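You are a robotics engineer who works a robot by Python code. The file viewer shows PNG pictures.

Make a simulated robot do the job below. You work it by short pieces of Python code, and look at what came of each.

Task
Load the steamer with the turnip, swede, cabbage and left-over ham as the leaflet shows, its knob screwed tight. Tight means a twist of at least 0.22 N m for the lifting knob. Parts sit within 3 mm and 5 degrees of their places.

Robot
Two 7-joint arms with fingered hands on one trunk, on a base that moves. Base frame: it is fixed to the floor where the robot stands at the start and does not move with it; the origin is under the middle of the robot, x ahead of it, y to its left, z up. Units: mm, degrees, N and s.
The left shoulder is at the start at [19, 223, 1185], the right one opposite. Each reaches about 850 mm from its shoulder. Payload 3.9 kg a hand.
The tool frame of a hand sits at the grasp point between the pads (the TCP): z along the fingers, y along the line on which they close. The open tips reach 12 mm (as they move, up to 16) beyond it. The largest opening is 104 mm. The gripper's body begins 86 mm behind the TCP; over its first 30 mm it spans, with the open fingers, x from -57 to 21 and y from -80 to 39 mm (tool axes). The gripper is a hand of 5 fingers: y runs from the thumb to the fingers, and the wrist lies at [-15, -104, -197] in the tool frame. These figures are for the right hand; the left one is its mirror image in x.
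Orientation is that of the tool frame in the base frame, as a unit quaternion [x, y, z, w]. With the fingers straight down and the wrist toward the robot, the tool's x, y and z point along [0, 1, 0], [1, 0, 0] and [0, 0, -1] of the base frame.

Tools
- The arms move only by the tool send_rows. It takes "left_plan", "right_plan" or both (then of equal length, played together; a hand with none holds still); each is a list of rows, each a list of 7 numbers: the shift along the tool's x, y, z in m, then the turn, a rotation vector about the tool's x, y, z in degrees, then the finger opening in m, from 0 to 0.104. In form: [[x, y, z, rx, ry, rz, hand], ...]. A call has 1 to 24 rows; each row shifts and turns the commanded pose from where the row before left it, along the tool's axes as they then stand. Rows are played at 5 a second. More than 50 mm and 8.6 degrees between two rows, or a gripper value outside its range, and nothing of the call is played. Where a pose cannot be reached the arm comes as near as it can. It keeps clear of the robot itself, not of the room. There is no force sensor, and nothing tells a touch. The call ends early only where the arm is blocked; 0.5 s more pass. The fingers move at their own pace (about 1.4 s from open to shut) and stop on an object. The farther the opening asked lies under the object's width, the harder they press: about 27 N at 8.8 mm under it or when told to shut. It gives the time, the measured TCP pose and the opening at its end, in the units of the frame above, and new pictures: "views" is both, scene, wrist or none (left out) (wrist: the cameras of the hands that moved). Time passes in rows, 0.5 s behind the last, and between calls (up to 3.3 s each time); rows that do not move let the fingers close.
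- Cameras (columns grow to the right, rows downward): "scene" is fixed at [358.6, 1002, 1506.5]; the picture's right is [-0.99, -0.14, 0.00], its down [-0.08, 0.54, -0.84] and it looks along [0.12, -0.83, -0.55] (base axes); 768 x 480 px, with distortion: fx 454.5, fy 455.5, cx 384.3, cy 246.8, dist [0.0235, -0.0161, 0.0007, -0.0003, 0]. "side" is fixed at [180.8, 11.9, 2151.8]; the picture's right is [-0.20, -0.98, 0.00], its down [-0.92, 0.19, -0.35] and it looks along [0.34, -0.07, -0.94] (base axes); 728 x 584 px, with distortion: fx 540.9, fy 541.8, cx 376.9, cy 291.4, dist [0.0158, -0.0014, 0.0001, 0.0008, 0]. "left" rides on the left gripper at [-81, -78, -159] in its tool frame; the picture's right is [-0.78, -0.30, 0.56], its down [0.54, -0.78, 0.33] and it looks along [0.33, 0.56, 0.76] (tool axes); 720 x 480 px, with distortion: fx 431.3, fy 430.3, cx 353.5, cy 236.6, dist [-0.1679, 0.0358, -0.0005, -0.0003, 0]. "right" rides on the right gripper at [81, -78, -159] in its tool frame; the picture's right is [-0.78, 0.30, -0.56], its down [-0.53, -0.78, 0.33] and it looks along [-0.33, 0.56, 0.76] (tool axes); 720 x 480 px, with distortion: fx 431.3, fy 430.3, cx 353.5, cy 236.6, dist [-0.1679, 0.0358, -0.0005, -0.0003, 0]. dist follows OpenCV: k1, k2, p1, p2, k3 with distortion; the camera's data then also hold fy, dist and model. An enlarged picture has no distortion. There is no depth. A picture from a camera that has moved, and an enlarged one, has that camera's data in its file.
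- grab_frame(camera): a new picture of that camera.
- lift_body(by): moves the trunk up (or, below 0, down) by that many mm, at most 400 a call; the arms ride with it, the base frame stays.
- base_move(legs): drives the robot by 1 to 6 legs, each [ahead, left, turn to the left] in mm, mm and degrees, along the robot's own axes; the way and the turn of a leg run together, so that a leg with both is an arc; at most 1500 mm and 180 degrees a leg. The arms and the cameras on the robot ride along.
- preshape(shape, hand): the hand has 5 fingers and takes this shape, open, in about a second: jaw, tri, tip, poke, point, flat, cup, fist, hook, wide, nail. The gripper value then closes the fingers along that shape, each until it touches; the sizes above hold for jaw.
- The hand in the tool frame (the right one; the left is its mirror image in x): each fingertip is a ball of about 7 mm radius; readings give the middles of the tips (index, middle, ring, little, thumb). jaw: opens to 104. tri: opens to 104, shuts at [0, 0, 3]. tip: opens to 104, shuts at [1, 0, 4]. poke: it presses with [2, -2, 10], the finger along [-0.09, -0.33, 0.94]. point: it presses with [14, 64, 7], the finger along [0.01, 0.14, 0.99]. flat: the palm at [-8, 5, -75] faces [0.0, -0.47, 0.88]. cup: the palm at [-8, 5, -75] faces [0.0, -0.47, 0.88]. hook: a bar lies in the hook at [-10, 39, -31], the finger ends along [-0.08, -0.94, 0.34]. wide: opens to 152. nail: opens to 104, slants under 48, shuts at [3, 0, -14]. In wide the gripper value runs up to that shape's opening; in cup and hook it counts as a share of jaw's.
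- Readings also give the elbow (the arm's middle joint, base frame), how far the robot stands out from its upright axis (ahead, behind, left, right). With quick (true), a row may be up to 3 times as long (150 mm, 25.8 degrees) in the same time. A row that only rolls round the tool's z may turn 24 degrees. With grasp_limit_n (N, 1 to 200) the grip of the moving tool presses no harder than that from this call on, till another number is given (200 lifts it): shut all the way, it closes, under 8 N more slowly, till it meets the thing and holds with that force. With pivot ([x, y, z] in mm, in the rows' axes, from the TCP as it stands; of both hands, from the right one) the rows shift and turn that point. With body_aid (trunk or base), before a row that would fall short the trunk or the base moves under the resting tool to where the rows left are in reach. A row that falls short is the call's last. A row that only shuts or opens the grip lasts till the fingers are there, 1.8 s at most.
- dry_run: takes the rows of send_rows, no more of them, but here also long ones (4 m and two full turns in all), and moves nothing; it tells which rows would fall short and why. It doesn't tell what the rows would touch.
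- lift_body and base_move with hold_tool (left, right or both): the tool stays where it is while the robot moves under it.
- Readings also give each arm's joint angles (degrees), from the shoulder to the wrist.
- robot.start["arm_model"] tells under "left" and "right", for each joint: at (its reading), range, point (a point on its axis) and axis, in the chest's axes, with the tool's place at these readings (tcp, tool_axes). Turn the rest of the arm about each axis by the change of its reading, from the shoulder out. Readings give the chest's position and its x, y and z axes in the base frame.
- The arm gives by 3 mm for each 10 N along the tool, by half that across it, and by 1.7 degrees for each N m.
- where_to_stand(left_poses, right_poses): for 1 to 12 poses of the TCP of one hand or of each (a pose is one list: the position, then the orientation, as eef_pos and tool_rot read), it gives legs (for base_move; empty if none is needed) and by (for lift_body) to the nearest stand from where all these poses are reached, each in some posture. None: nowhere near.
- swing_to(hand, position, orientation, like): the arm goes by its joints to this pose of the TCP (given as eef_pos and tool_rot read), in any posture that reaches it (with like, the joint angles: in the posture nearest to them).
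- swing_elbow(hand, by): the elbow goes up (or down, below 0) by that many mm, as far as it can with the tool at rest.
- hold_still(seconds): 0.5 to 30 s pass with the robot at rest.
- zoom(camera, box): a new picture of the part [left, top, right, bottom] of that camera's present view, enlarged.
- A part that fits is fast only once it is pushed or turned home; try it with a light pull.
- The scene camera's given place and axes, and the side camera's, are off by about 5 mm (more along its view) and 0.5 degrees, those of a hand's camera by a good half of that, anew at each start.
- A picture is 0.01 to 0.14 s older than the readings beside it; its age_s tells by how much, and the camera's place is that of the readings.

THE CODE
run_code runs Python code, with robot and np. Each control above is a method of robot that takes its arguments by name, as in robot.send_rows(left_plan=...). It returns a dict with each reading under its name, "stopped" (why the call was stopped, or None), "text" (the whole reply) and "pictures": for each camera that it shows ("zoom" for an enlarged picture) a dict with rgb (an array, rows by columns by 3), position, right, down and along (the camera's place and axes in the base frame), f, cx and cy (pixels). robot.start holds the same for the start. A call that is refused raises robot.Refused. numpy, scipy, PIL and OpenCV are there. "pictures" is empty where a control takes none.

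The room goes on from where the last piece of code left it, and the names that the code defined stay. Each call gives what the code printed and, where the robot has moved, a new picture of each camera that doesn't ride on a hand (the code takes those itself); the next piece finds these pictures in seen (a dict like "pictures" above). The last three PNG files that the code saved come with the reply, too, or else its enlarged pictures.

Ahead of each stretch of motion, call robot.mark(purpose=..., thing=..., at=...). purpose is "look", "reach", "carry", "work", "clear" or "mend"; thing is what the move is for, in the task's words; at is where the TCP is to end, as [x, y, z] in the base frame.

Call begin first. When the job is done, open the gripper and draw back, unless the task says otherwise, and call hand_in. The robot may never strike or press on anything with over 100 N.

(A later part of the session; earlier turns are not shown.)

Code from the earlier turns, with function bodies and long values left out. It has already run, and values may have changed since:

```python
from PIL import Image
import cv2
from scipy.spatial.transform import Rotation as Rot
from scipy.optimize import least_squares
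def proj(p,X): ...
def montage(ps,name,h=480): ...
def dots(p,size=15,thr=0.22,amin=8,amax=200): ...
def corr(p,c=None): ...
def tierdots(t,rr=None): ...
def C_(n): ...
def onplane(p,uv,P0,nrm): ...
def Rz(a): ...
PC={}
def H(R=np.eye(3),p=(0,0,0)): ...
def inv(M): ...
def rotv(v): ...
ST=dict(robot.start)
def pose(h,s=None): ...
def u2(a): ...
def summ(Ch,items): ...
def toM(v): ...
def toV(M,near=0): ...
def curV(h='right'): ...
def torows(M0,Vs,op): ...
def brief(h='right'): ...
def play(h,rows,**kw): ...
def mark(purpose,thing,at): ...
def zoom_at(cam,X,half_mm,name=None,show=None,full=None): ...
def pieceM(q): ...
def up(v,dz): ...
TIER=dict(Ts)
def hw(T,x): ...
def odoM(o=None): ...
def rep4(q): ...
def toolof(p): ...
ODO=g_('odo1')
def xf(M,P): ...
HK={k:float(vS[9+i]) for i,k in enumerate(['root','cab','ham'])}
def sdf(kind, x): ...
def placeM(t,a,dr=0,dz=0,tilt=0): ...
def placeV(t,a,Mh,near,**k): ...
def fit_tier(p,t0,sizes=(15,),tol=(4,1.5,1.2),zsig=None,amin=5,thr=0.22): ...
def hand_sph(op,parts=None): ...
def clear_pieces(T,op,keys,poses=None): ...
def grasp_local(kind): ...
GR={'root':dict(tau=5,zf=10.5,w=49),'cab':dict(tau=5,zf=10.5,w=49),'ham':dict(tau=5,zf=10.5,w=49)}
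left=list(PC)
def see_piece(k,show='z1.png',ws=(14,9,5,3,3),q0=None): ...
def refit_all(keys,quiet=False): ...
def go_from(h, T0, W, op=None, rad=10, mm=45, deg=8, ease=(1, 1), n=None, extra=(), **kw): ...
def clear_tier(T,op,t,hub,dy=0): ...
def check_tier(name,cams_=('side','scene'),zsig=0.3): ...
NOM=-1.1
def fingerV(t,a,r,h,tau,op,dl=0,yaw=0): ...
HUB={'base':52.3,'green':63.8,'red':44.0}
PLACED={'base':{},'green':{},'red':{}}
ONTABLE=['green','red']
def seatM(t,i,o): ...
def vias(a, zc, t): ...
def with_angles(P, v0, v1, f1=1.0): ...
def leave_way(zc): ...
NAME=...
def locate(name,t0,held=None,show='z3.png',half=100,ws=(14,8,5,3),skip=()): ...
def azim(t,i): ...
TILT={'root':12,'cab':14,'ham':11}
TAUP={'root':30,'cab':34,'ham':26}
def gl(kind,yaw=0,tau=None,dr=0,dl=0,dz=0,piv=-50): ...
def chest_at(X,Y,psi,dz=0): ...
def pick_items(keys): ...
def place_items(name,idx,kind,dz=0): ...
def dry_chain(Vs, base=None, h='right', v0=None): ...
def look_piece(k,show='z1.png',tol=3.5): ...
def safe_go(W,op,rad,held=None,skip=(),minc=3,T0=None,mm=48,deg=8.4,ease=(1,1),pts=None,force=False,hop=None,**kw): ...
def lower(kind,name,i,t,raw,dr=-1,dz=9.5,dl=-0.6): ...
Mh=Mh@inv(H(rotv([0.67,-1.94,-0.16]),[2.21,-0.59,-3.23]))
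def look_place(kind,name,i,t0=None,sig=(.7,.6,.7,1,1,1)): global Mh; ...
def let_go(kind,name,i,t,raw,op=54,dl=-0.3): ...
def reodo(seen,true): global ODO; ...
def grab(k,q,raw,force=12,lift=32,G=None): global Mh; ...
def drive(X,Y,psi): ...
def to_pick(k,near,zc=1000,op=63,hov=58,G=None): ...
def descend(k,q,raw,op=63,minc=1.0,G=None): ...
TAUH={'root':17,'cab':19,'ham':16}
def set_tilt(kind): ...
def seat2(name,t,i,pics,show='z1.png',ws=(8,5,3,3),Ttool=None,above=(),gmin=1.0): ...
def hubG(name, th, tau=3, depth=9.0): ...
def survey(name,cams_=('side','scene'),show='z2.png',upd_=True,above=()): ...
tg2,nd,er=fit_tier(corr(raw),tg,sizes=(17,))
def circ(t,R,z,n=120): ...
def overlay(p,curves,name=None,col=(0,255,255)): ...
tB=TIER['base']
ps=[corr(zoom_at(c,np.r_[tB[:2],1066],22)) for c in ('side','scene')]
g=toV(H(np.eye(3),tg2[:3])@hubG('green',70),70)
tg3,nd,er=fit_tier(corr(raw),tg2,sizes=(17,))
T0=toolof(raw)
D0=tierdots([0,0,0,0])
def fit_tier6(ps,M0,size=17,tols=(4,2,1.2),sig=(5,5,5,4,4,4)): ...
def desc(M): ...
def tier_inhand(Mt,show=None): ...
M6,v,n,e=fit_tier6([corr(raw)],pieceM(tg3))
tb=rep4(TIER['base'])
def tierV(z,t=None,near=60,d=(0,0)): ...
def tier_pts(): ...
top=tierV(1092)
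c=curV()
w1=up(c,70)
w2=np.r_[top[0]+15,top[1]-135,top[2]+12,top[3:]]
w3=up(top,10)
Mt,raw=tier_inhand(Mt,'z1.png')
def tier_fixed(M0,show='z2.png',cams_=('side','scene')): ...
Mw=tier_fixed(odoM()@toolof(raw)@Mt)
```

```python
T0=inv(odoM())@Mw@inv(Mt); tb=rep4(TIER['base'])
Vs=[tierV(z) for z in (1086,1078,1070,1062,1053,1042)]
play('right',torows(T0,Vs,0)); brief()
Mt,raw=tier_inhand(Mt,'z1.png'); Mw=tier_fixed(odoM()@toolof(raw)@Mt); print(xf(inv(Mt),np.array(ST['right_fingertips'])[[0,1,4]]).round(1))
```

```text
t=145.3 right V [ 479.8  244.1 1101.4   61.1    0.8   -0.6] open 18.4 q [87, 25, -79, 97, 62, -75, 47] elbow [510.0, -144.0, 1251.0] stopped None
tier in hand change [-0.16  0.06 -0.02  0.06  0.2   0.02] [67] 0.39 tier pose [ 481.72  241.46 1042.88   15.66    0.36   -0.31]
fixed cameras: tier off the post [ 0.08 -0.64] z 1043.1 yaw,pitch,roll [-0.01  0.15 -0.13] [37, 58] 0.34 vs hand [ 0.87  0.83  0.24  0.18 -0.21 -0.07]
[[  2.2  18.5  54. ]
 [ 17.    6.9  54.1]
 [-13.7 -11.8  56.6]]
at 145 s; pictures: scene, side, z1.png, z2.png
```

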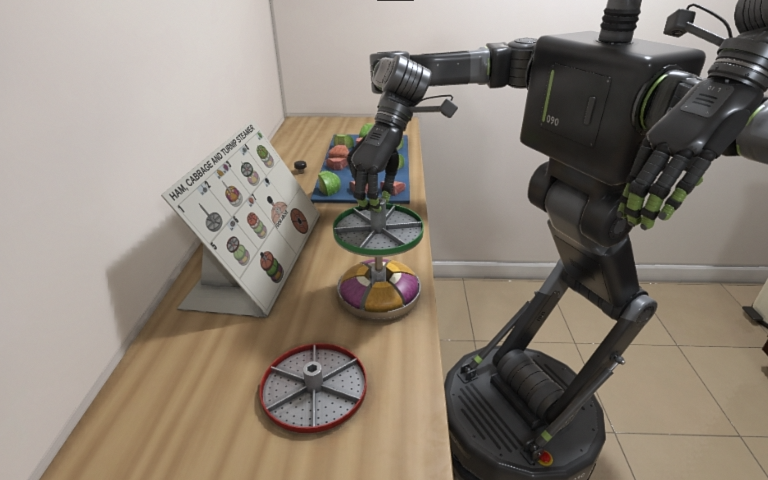

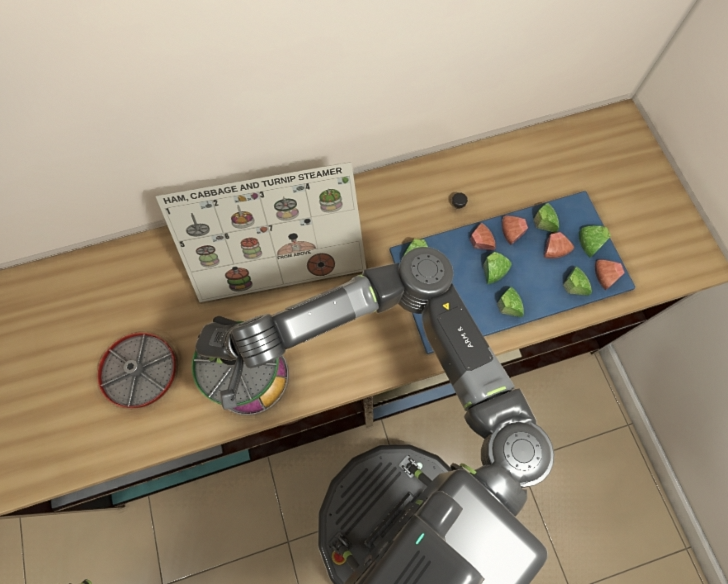

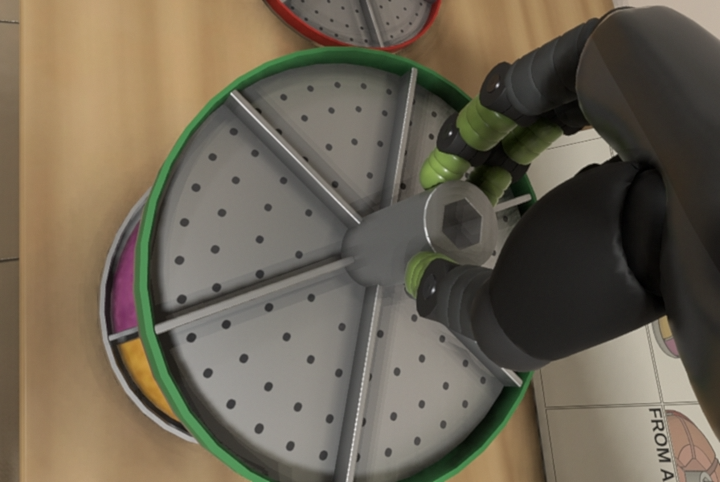

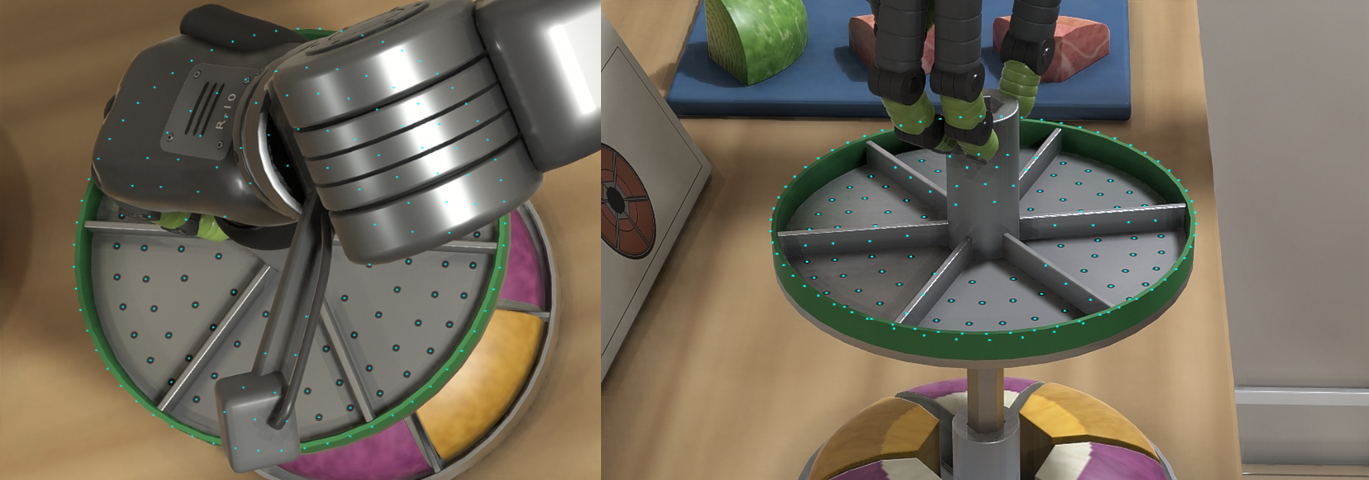

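```python
T0=inv(odoM())@Mw@inv(Mt)
Vs=[tierV(z) for z in (1030,1014,998,982,968,959,954,950.5)]
play('right',torows(T0,Vs,0)); brief()
Mt,raw=tier_inhand(Mt,'z1.png'); Mw=tier_fixed(odoM()@toolof(raw)@Mt); print(xf(inv(Mt),np.array(ST['right_fingertips'])[[0,1,4]]).round(1))
zoom_at('scene',[480,244,1040],70,None,'z3.png');
```

```text
t=147.3 right V [ 478.3  244.7 1012.3   61.3    0.7   -0.5] open 18.1 q [78, 25, -84, 97, 52, -67, 49] elbow [506.0, -150.0, 1207.0] stopped None
tier in hand change [ 0.05 -0.19  0.16  0.13 -0.05  0.6 ] [66] 0.33 tier pose [481.59 242.76 953.66  16.31  -0.02   0.02]
fixed cameras: tier off the post [-0.05 -0.36] z 953.9 yaw,pitch,roll [ 0.6  -0.    0.03] [37, 65] 0.45 vs hand [ 0.58 -0.17  0.22  0.01  0.01 -0.1 ]
[[  2.4  18.8  53.8]
 [ 17.1   7.   53.9]
 [-14.3 -11.4  55.3]]
at 147 s; pictures: scene, side, z1.png, z2.png, z3.png
```

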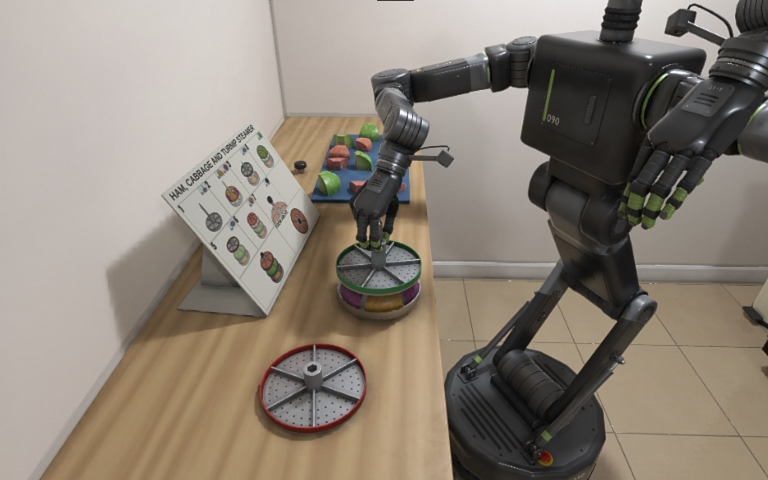

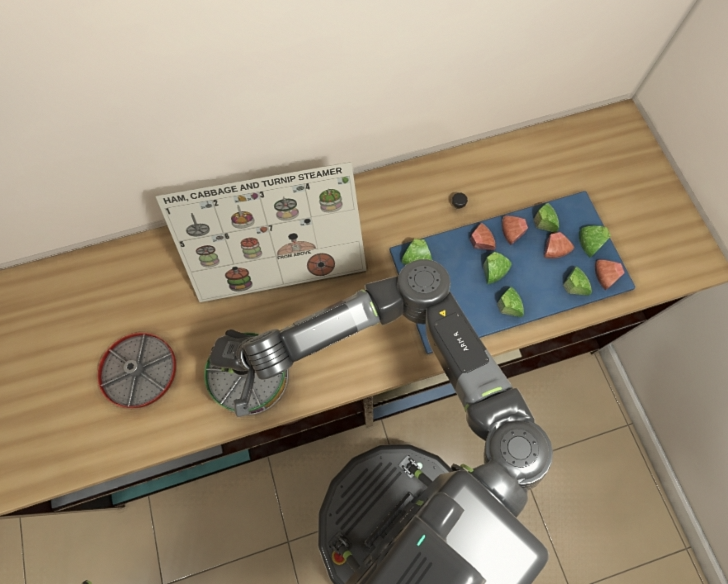

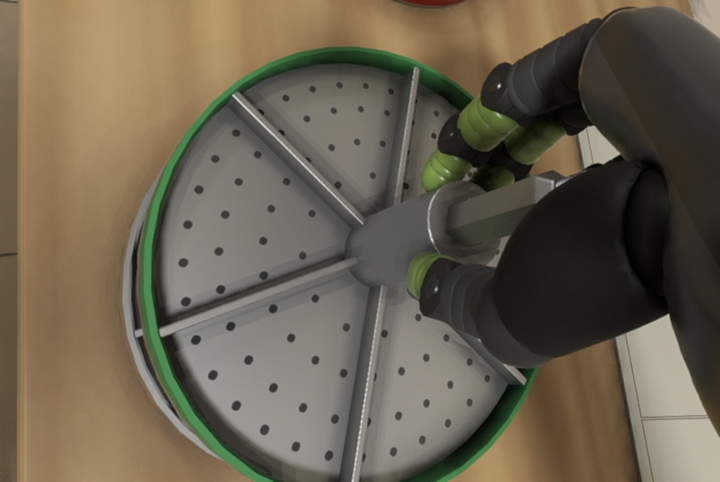

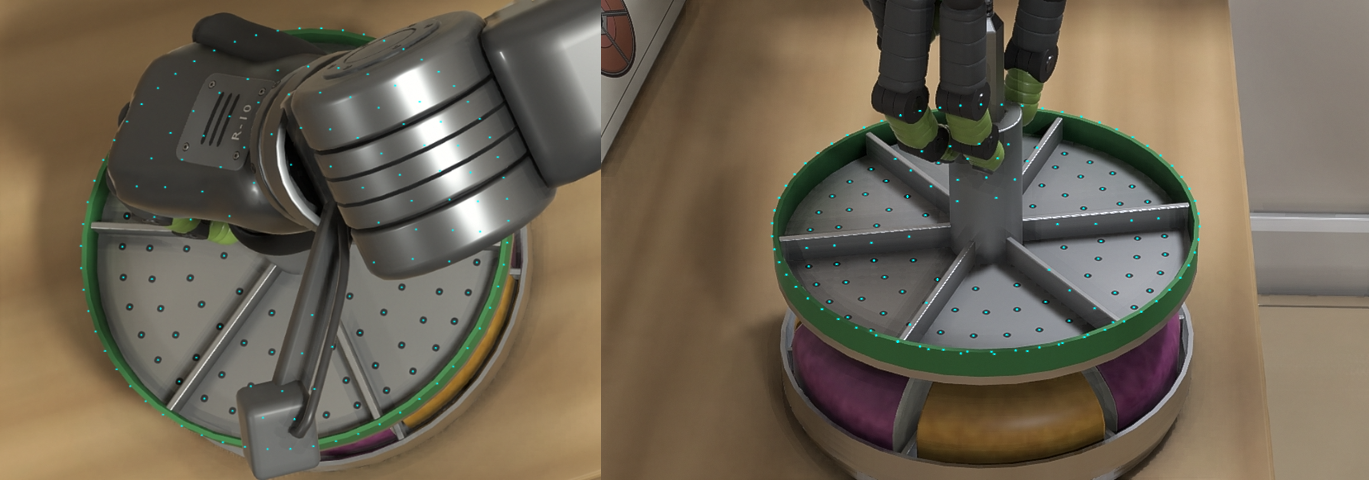

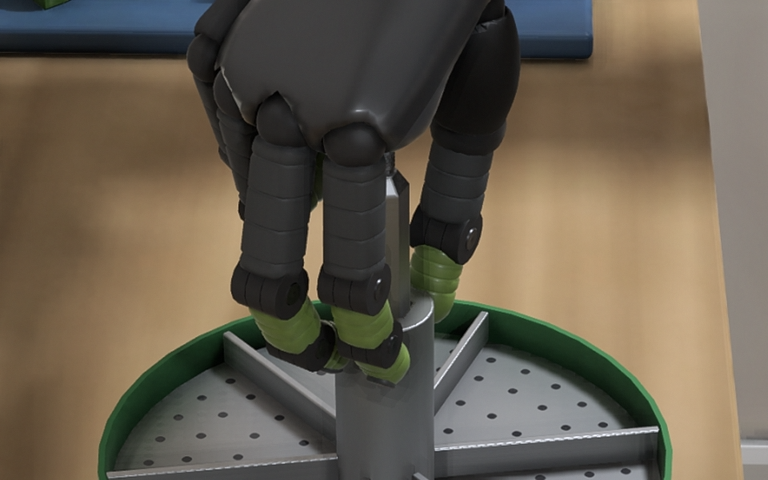

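```python
c=curV(); mark('clear','green tier',up(c,85))
rows=[[0,0,0,0,0,0,.046]]+torows(toM(c),[up(c,10),up(c,40),up(c,70),up(c,88)],[46,52,60,63])
play('right',rows); brief()
Mw=tier_fixed(Mw)
TIER['green']=np.r_[Mw[:3,3],desc(Mw)[3]]; ONTABLE.remove('green'); print(TIER['green'])
p=corr(zoom_at('scene',[480,244+80,950],30)); tB=TIER['base']; tg=TIER['green']
overlay(p,[circ(tg,88,tg[2]+12,200),circ(tg,88,tg[2],200),circ(tg,88,tg[2]-6,200)],'z3.png')
refit_all(left)
```

```text
t=149.8 right V [ 479.3  243.8 1095.9   61.3    0.7   -0.6] open 62.6 q [86, 25, -79, 98, 61, -74, 47] elbow [511.0, -144.0, 1247.0] stopped None
fixed cameras: tier off the post [-0.06 -0.36] z 953.9 yaw,pitch,roll [ 0.62 -0.01  0.02] [50, 67] 0.35 vs hand [-0.01  0.01  0.01 -0.01 -0.01  0.01]
[480.5  243.96 953.89  16.26]
unseen A1 15 0.25
unseen B1 14 0.63
at 150 s; pictures: scene, side, z2.png, z3.png
```

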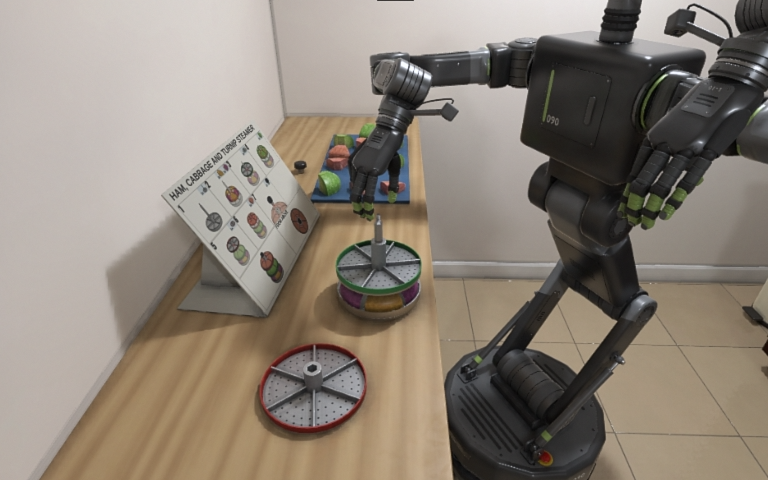

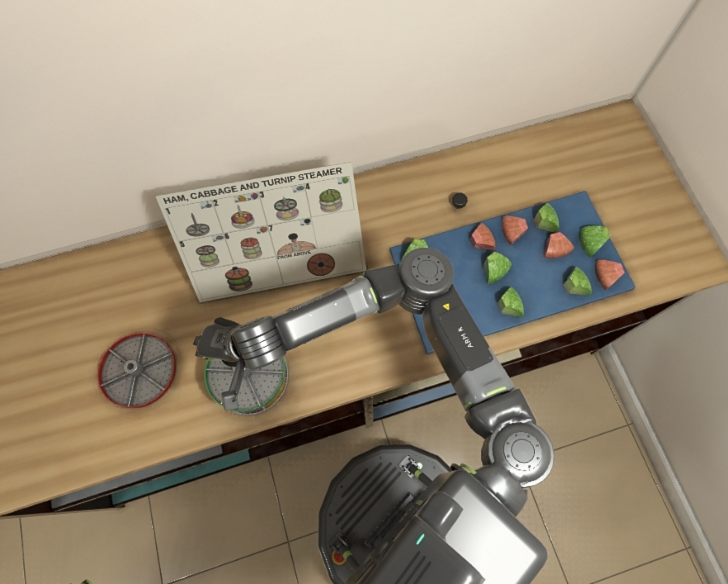

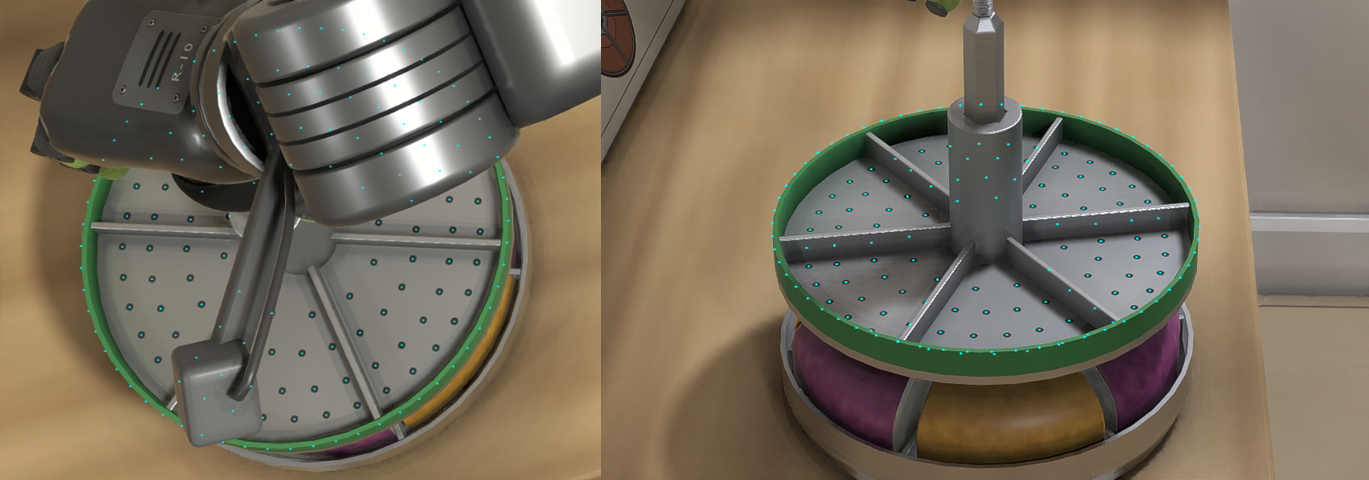

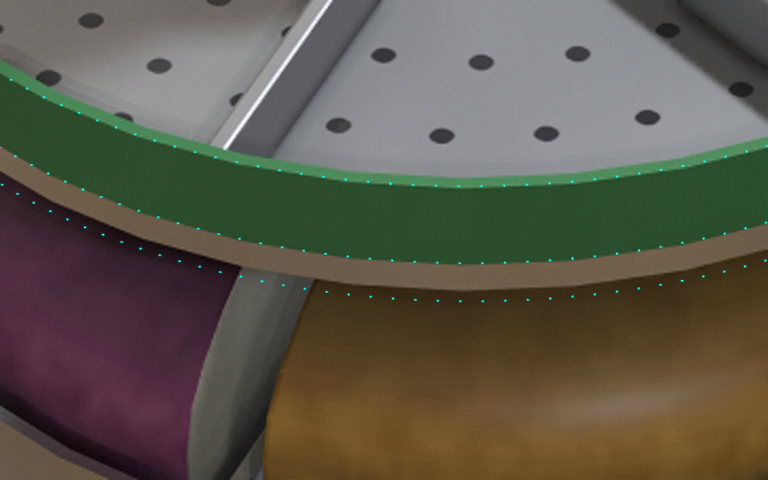

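```python
tB=TIER['base']; ims=[]
for n,t in [('S_bhub',tB),('D_base2',tB),('R_base1',np.array([482.77,243.19,895.22,15.67]))]:
    p=C_(n); im=p['rgb'].copy(); u0=proj(p,np.r_[t[:2],t[2]+53])[0].astype(int); x0,y0=max(0,u0[0]-110),max(0,u0[1]-100); im=cv2.resize(im[y0:y0+200,x0:x0+220],None,fx=2.2,fy=2.2,interpolation=cv2.INTER_CUBIC)
    for h_,col in ((52,(0,255,255)),(54,(255,0,0))):
        for x in proj(p,circ(t,15,t[2]+h_,50)): cv2.circle(im,(int(((x[0]-x0+.5)*2.2-.5)*16),int(((x[1]-y0+.5)*2.2-.5)*16)),14,col,-1,cv2.LINE_AA,4)
    ims.append(im)
montage(ims,'z1.png')
p=corr(zoom_at('scene',[480,244,1035],40)); overlay(p,[circ(tg,15,tg[2]+63.8,50)],'z2.png')
print(TIER['green'][2]-tB[2])
```

```text
57.94944178789899
at 150 s; pictures: z1.png, z2.png
```

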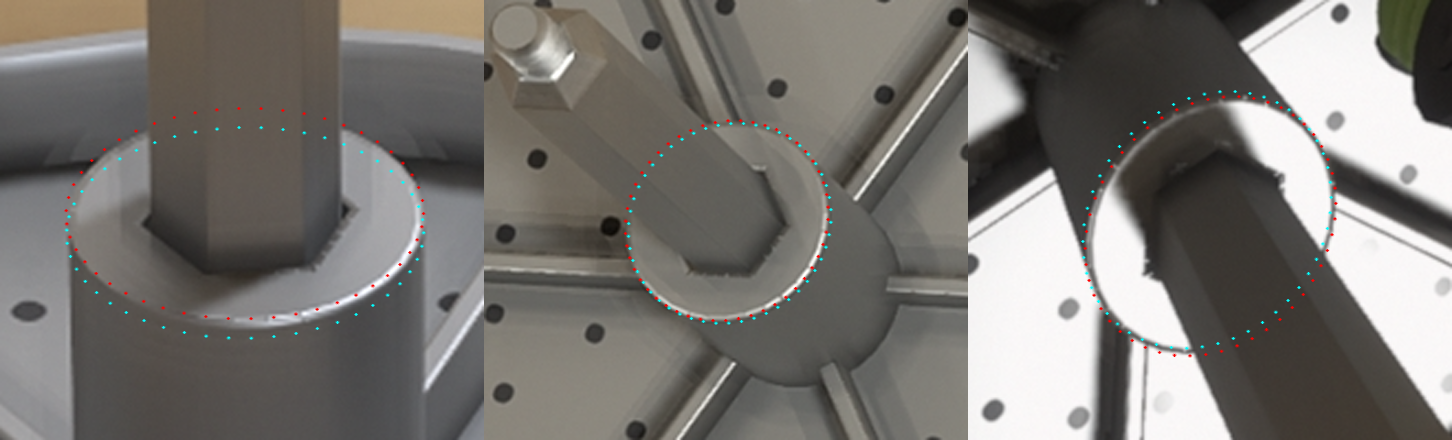

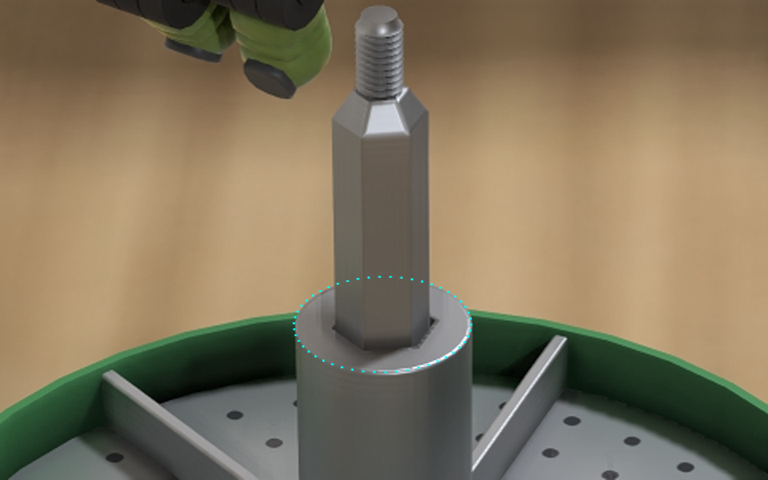

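```python
HUB['base']=54.0; GR['cab']['zf']=10.0; GR['ham']['zf']=10.0
cabs=['C1','B3','A3','A5','C5','B6']
for k in cabs: print(k,PC[k]['q'].round(1),clear_pieces(pieceM(PC[k]['q'])@grasp_local('cab'),62,left))
S_,nm=hand_sph(47.5,['thumb','ring','little']); X_=xf(grasp_local('cab')@H(np.eye(3),[0,-1.2,0]),S_[:,:3]); c_=sdf('cab',X_)-S_[:,3]; print([(nm[i],int(S_[i,2]),round(c_[i],1)) for i in range(0,len(c_),2) if c_[i]<6])
tg=TIER['green']
for tl in (12,14,16): print(tl,clear_tier(placeM(tg,0,-1,9.5,tl)@grasp_local('cab')@H(np.eye(3),[0,1.5,0]),48.5,tg,64,-1.2))
print(clear_tier(toM(fingerV(tg,0,86.5,21.5,34,54)),54,tg,64))
for st in [(55,-44,35),(70,54,21),(60,120,15),(100,-200,25),(110,-300,25)]:
    print(st,summ(chest_at(*st),pick_items(cabs))); print('    ',summ(chest_at(*st),place_items('green',range(6),'cab')))
```

```text
C1 [ 700.6 -202.5  895.5  162.8] {'C1': (2.7, 'index'), 'floor': 3.2}
B3 [ 628.8 -383.5  895.5  204.8] {'A3': (-0.6, 'middle'), 'B3': (2.7, 'index'), 'floor': 3.2}
A3 [ 533.3 -395.3  895.5  -83.6] {'A3': (2.7, 'index'), 'floor': 3.2}
A5 [ 553.  -570.1  895.5  -77.7] {'A5': (2.7, 'index'), 'A6': (5.7, 'middle'), 'floor': 3.2}
C5 [ 735.7 -549.2  895.5  -86.9] {'C4': (7.0, 'thumb'), 'C5': (2.7, 'index'), 'floor': 3.2}
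B6 [ 654.2 -647.   895.5   93.5] {'B5': (1.4, 'middle'), 'B6': (2.7, 'index'), 'floor': 3.2}
[('thumb', 2, np.float64(-0.5)), ('thumb', -5, np.float64(1.9)), ('thumb', -14, np.float64(4.3)), ('thumb', -18, np.float64(5.5)), ('thumb', -26, np.float64(4.6)), ('thumb', -34, np.float64(4.2)), ('ring', -40, np.float64(4.7))]
12 {'hub': (1.1, 'thumb'), 'post': (8.0, 'thumb'), 'rim': (0.5, 'middle')}
14 {'hub': (3.0, 'thumb'), 'post': (9.9, 'thumb'), 'rim': (0.4, 'middle')}
16 {'hub': (5.1, 'thumb'), 'post': (11.8, 'thumb'), 'rim': (0.2, 'middle')}
{'hub': (6.1, 'nail'), 'post': (13.0, 'nail'), 'rim': (3.0, 'middle')}
(55, -44, 35) C1:8/-146 B3:-- A3:22/149 A5:19/70 C5:39/92 B6:--
     s0:12/18 s1:10/-27 s2:24/-63 s3:26/-117 s4:4/167 s5:24/93 h0:29/38 h1:24/-20 h2:25/-70 h3:17/-125 h4:2/170 h5:21/103
(70, 54, 21) C1:-- B3:4/159 A3:36/130 A5:32/69 C5:-- B6:--
     s0:18/26 s1:15/-19 s2:24/-62 s3:28/-119 s4:7/164 s5:25/91 h0:29/38 h1:25/-18 h2:26/-70 h3:19/-127 h4:4/167 h5:23/102
(60, 120, 15) C1:-- B3:-- A3:33/111 A5:50/74 C5:-- B6:--
     s0:23/25 s1:20/-20 s2:28/-64 s3:28/-124 s4:13/158 s5:25/86 h0:32/35 h1:30/-20 h2:26/-73 h3:19/-131 h4:8/163 h5:24/97
(100, -200, 25) C1:5/-142 B3:11/-157 A3:3/162 A5:27/139 C5:18/114 B6:20/-109
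     s0:-- s1:-- s2:-- s3:-- s4:-- s5:-- h0:-- h1:-- h2:-- h3:-- h4:-- h5:--
(110, -300, 25) C1:-- B3:12/-149 A3:-- A5:8/143 C5:12/127 B6:30/-89
     s0:-- s1:-- s2:-- s3:-- s4:-- s5:-- h0:-- h1:-- h2:-- h3:-- h4:-- h5:--
at 150 s; pictures: none, as the robot has not moved
```

```python
def chain_test(k,near,name,i,G=None,base=None,zc=1060,start=None):
    kind=PC[k]['kind']; G=grasp_local(kind) if G is None else G; t=rep4(TIER[name]); a=azim(t,i); g=toV(pieceM(rep4(PC[k]['q']))@G,near); tl=TAUH[kind]-5
    hv=toV(placeM(t,a,5,HK[kind]+1,tl)@G,a); f=toV(placeM(t,a,-1,9,tl)@G,a); ps=fingerV(t,a,86,21.5,TAUP[kind],54)
    c=curV(); gu=up(g,100); hu=up(hv,25)
    return dry_chain([up(c,10),(c+gu)/2,gu,g,gu,(gu*2+hu)/3,(gu+2*hu)/3,hu,hv,f,ps,up(ps,60)],base)
for k,near,i in [('A3',-84,4),('A5',-78,5),('C5',-87,0),('C1',163,2),('B3',205,3)]: print(k,i,chain_test(k,near,'green',i))
print('B3 yawed',chain_test('B3',195,'green',3,gl('cab',-10,5,0,2)))
```

```text
A3 4 every row is in reach

A5 5 every row is in reach

C5 0 every row is in reach

C1 2 every row is in reach

B3 3 right hand would fall short: row 3, 4, 5 (row 3: joint 6, 7 at its end (1 is at the shoulder); short by 16.0 mm and 3.0 degrees; another posture of the arm reaches the last pose; with body_aid the robot looks for a place from which the rows are in reach)

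B3 yawed every row is in reach
at 150 s; pictures: scene, side
```

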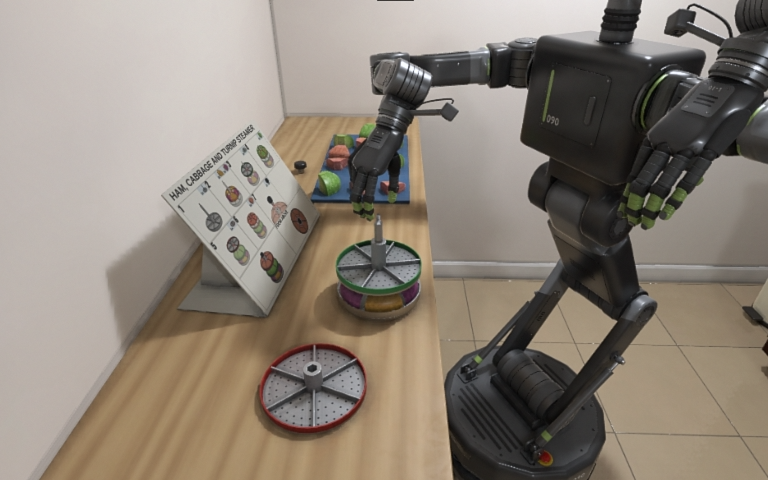

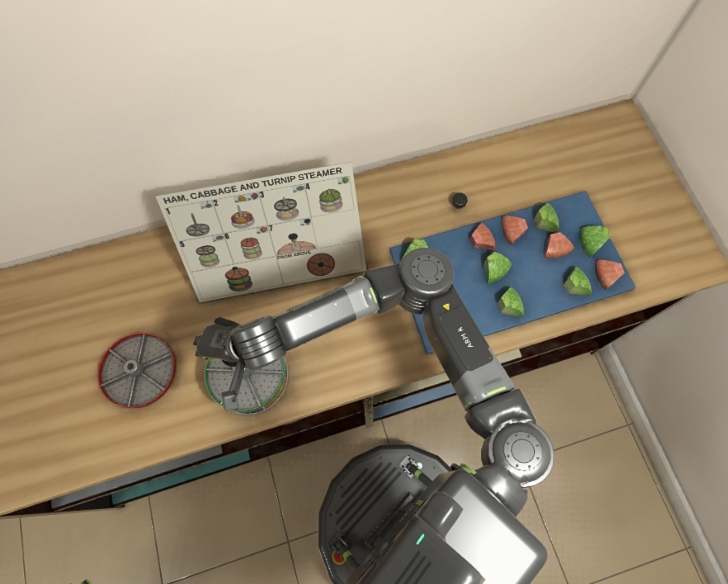

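```python
ZC={'green':1060,'red':1105}
def to_pick(k,near,zc=1060,op=63,hov=64,G=None,leave=True):
    d=PC[k]; Gm=grasp_local(d['kind']) if G is None else G; g=toV(pieceM(rep4(d['q']))@Gm,near); mark('reach',NAME[k],g)
    if leave: W0,P=leave_way(zc)
    else: c=curV(); W0=[c+[0,-70,4,0,0,0]]; P=[W0[0][:3]]
    P=P+[np.r_[g[:2],g[2]+hov+28]]
    W=W0+with_angles(P,W0[-1],g)[1:]+[up(g,hov)]
    return safe_go(W,op,([5,25] if leave else [30])+[50]*(len(P)-2)+[30],minc=1.5,ease=(1,2))
def descend(k,q,raw,op=63,minc=1.0,G=None):
    kind=PC[k]['kind']; Gm=grasp_local(kind) if G is None else G; reodo(q,PC[k]['q']); g=toV(pieceM(q)@Gm,curV()[3]); mark('reach',NAME[k],g)
    safe_go([up(g,46),g],op,[10],T0=toolof(raw),mm=24 if minc>0 else 18,ease=(0,2),minc=minc,hop=op-.7)
    q2,raw2=see_piece(k,'z1.png',q0=q); print('hand off',(toV(toolof(raw2),g[3])-toV(pieceM(q2)@Gm,g[3])).round(1)); return q2,raw2
def to_place(kind,name,i,what,lift_first=True):
    t=rep4(TIER[name]); a=azim(t,i); nb=any(j in PLACED[name] for j in((i+1)%6,(i-1)%6))
    hv=placeV(t,a,Mh,a,dr=5,dz=min(HK[kind]+1,46) if nb else 40,tilt=TILT[kind]); mark('carry',what,placeV(t,a,Mh,a,dr=-1,dz=9.5,tilt=TILT[kind]))
    c=curV(); zc=max(ZC[name],hv[2]+25); P=[np.r_[c[:2],1005] if lift_first else c[:3]]+vias(a,zc,t)+[np.r_[hv[:2]+14*u2(a)[:2],zc]]
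    W=with_angles(P,c,hv,.93)+[hv]; rad=[35]+[50]*(len(P)-2)+[25]
    if not lift_first: W=W[1:]; rad=rad[1:]
    safe_go(W,0,rad,held=(kind,Mh),ease=(1,2))
    if ST['right_opening']<42: raise RuntimeError('lost')
k='A3'; to_pick(k,-84,leave=False); print(check_tier('green'))
qA,raw=look_piece(k); q2,raw2=descend(k,qA,raw); grab(k,q2,raw2);
```

```text
21 rows {} clear {'post': (9.5, 'index', 0.3)}
t=155.2 right V [ 536.1 -394.9  976.2  -83.5    5.3    0.1] open 62.9 q [70, 106, -91, 122, 62, -94, 139] elbow [320.0, -522.0, 1286.0] stopped None
[(array([480.54, 243.97, 953.88,  16.25]), 86, 0.25), (array([480.44, 244.01, 953.91,  16.26]), 65, 0.19)]
A3 seen [ 537.08 -396.26  896.45  -83.26] diff [2.44 0.22 0.93 0.4 ] 0.34 171
odo [-3.99  0.98  0.03]
4 rows {} clear {'A3': (2.8, 'index', 3.0)}
t=156.5 right V [ 535.1 -395.5  913.9  -83.3    4.8    0.2] open 62.9 q [65, 101, -97, 118, 57, -85, 145] elbow [348.0, -511.0, 1279.0] stopped None
A3 seen [ 537.78 -395.67  896.61  -83.43] diff [ 0.7   0.59  0.16 -0.16] 0.33 147
hand off [ 0.4 -0.2  1.1  0.  -0.1  0.2]
shut on 48.3
t=159.2 right V [ 535.5 -394.7  946.1  -83.3    4.8   -0.1] open 48.3 q [66, 104, -93, 120, 60, -89, 142] elbow [335.0, -516.0, 1284.0] stopped None
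in hand shift [-0.  -0.1  0.8  0.3  0.5 -0.1] 0.29 161 tips r,y,z [[87.6, 9.2, 10.7], [88.2, -6.7, 11.4], [23.8, 1.0, 16.8]] dist [5.3 5.7 5.3]
at 159 s; pictures: scene, side, z1.png, z2.png
```

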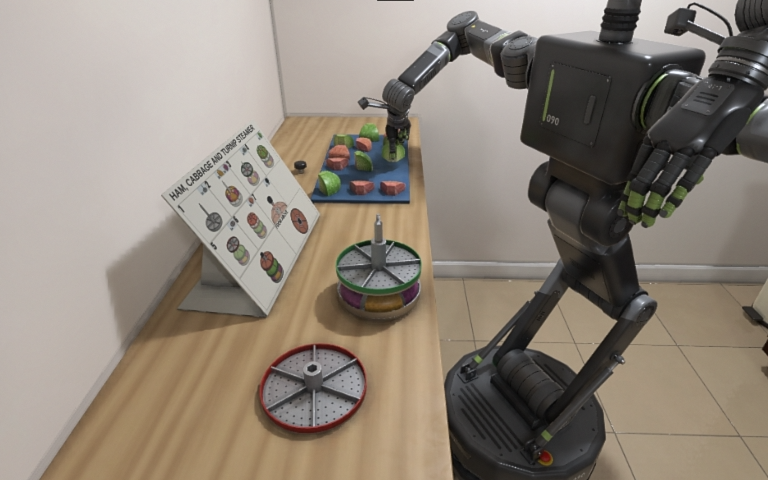

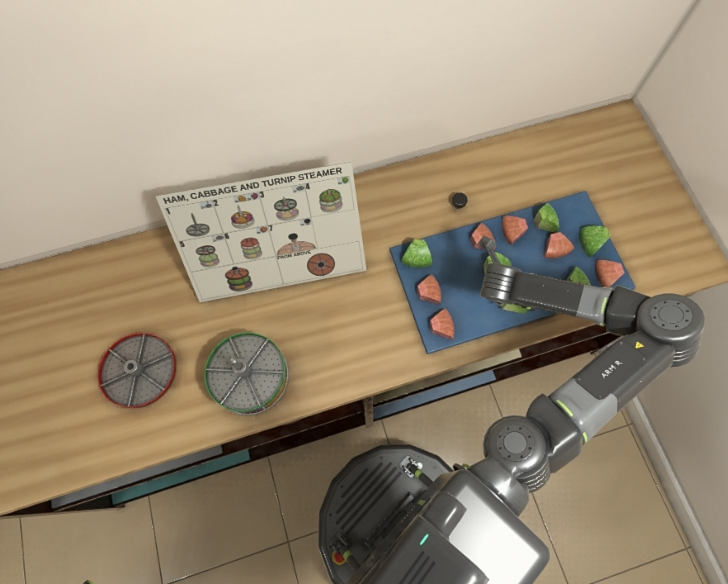

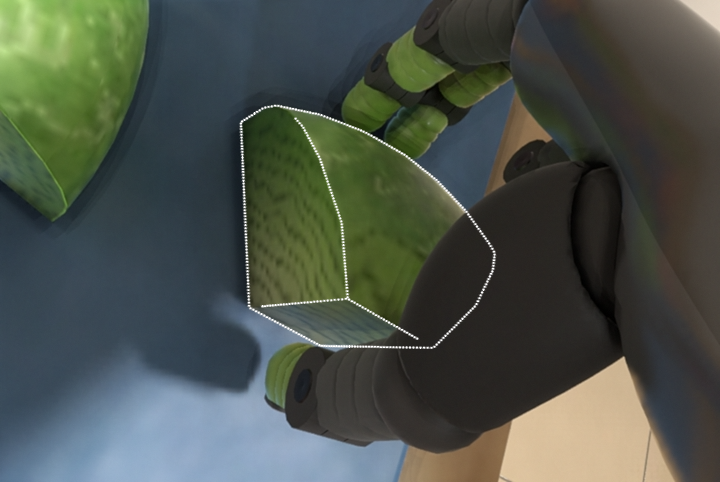

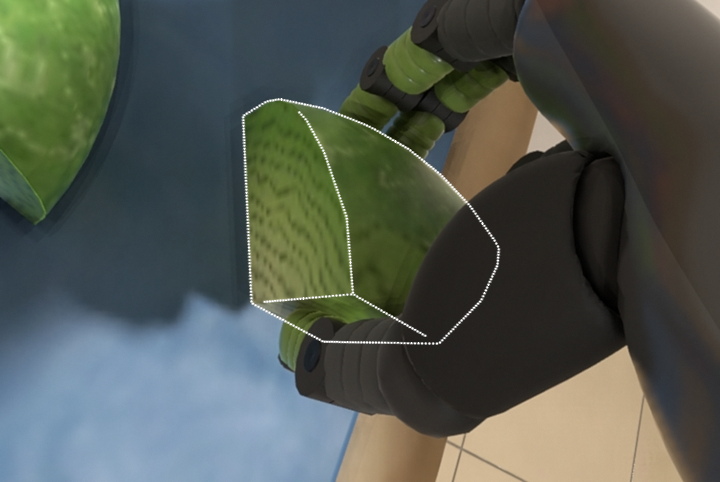

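```python
ODO[:2]=[-2.2,1.5]
def reodo(seen,true,w=0.25):
    d=true[:3]-hw(odoM(),seen[:3]); ODO[:2]+=w*d[:2]
WHAT='cabbage wedge'; set_tilt('cab'); to_place('cab','green',4,WHAT); t_,raw=look_place('cab','green',4,sig=(.8,.8,1,1.5,1.5,1.5))
```

```text
tilt 14.6
15 rows {} clear {}
t=164.6 right V [ 503.8  177.  1017.5  -73.8   19.3   -0.3] open 48.1 q [106, 12, -120, 78, 108, -86, 168] elbow [478.0, -84.0, 1343.0] stopped None
in hand shift [-0.1  0.2 -0.6 -0.   0.8 -0. ] 0.32 150 tips r,y,z [[87.5, 9.1, 11.8], [88.1, -6.9, 12.4], [24.9, -0.4, 17.1]] dist [5.2 5.6 4.1]
tier [483.36 243.09 954.42  16.2 ] diff [ 0.5  0.6  0.5 -0. ] dots 46 edges 0 med 0.24
wedge in sector [ 6.5  1.7 37.9 -0.2 15.8 -0.1]
at 165 s; pictures: scene, side, z2.png, z3.png
```

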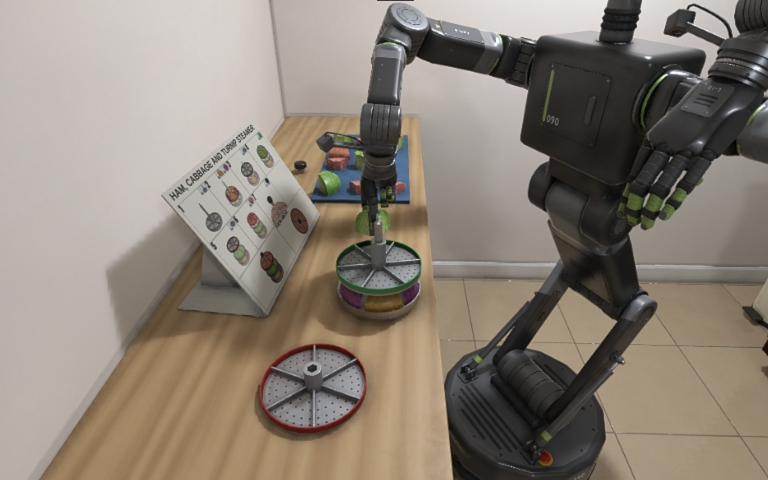

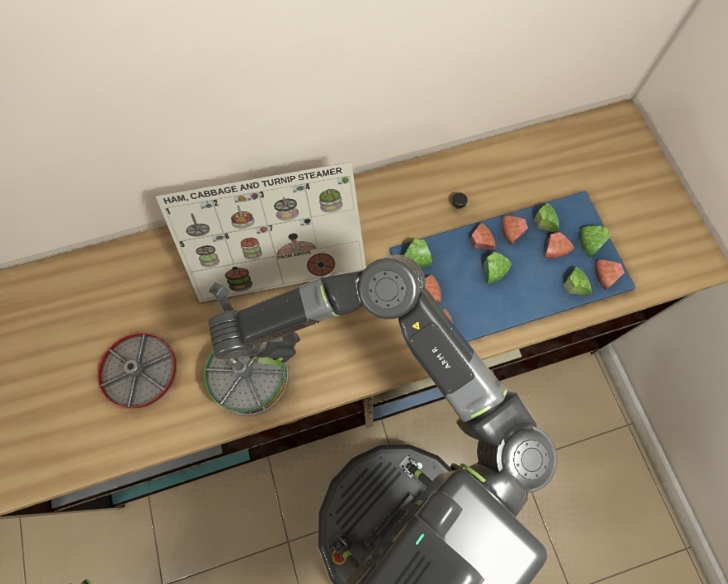

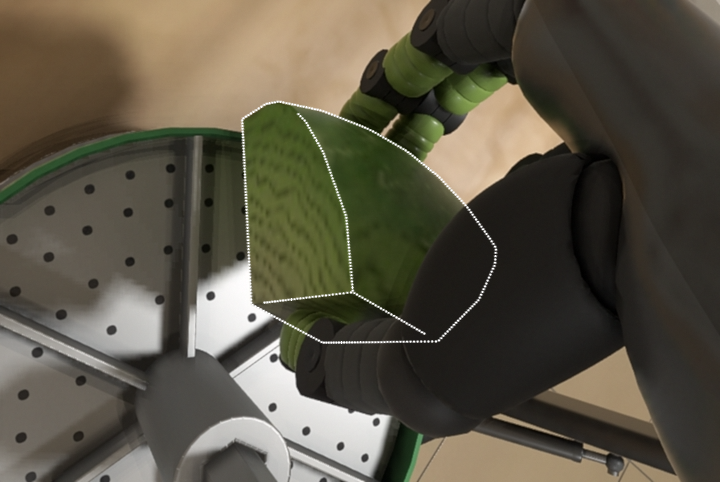

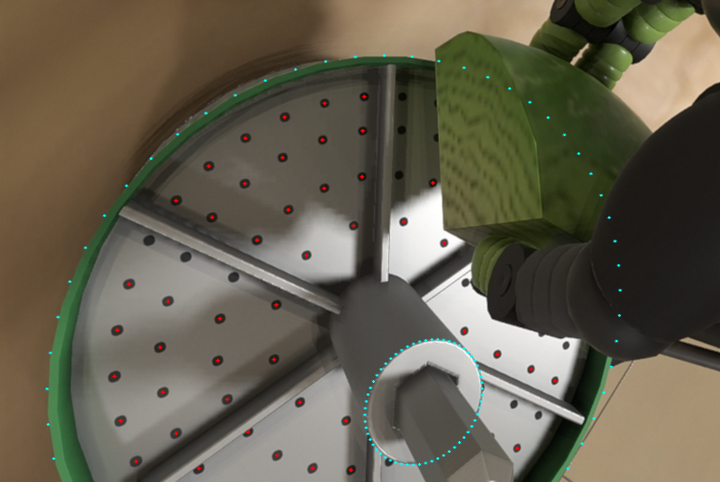

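```python
def look_seat(kind,name,i,t):
    a=azim(t,i); PLACED[name][i]=(kind,np.array([NOM,0,0.]))
    t2,raw2=locate(name,t,None,None,skip=(i,)); pz=corr(zoom_at('right',hw(seatM(t2,i,[0,0,0]),[0,0,25]),55)); out=[]
    for o in ([NOM,0,0],[NOM+2,0,0],[NOM,1.5,0],[NOM,-1.5,0]):
        PLACED[name][i]=(kind,np.array(o,float)); v,med,nn=seat2(name,t2,i,[pz],None,Ttool=toolof(raw2)); out.append((med-nn/1000,v,med,nn))
    _,v,med,nn=min(out,key=lambda x:x[0]); PLACED[name][i]=(kind,v); seat2(name,t2,i,[pz],'z1.png',ws=(3,),Ttool=toolof(raw2))
    print('seated off',(v-[NOM,0,0]).round(1),med,nn,'tips',xf(inv(H(Rz(a),t2[:3]))@toolof(raw2),np.array(ST['right_fingertips'])[[0,1,4]]).round(1).tolist()); return t2,raw2
set_tilt('cab'); t_,raw=lower('cab','green',4,t_,raw,dl=-0.3); t_,raw=let_go('cab','green',4,t_,raw); print(check_tier('green')); survey('green',show='z3.png',upd_=False)
```

```text
tilt 15.4
{'hub': (3.9, 'thumb'), 'post': (10.7, 'thumb'), 'rim': (2.0, 'middle')}
t=165.7 right V [500.7 183.7 988.9 -73.8  18.7  -0.2] open 48.1 q [103, 9, -122, 76, 108, -84, 168] elbow [476.0, -68.0, 1326.0] stopped None
in hand shift [-0.   0.1  0.   0.1 -0.  -0.1] 0.23 142 tips r,y,z [[87.5, 9.0, 11.7], [88.1, -7.0, 12.4], [25.0, -0.5, 17.0]] dist [5.2 5.6 4.1]
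tier [482.98 243.64 954.13  16.31] diff [-0.4  0.6 -0.3  0.1] dots 41 edges 0 med 0.23
wedge in sector [-0.4 -0.8 10.6 -0.4 15.2 -0.2]
t=167.9 right V [498.4 184.1 999.7 -73.1  33.8   0.3] open 54.4 q [104, 21, -118, 88, 104, -71, 169] elbow [499.0, -128.0, 1329.0] stopped None
tier [483.01 242.52 955.46  17.43] diff [ 0.  -1.1  1.3  1.1] dots 50 edges 0 med 0.44
seated off [ 3.6  1.2 -0.8] 0.64 66 tips [[86.3, 9.5, 21.1], [86.7, -7.7, 20.9], [29.6, 0.5, 61.7]]
[(array([480.29, 244.52, 954.  ,  17.41]), 63, 0.29), (array([480.2 , 243.99, 953.85,  17.51]), 56, 0.55)]
green 4 off [3.5 0.9 0.5] middle 3.6 worst corner 4.0 0.81 64
at 168 s; pictures: scene, side, z2.png, z1.png, z3.png
```

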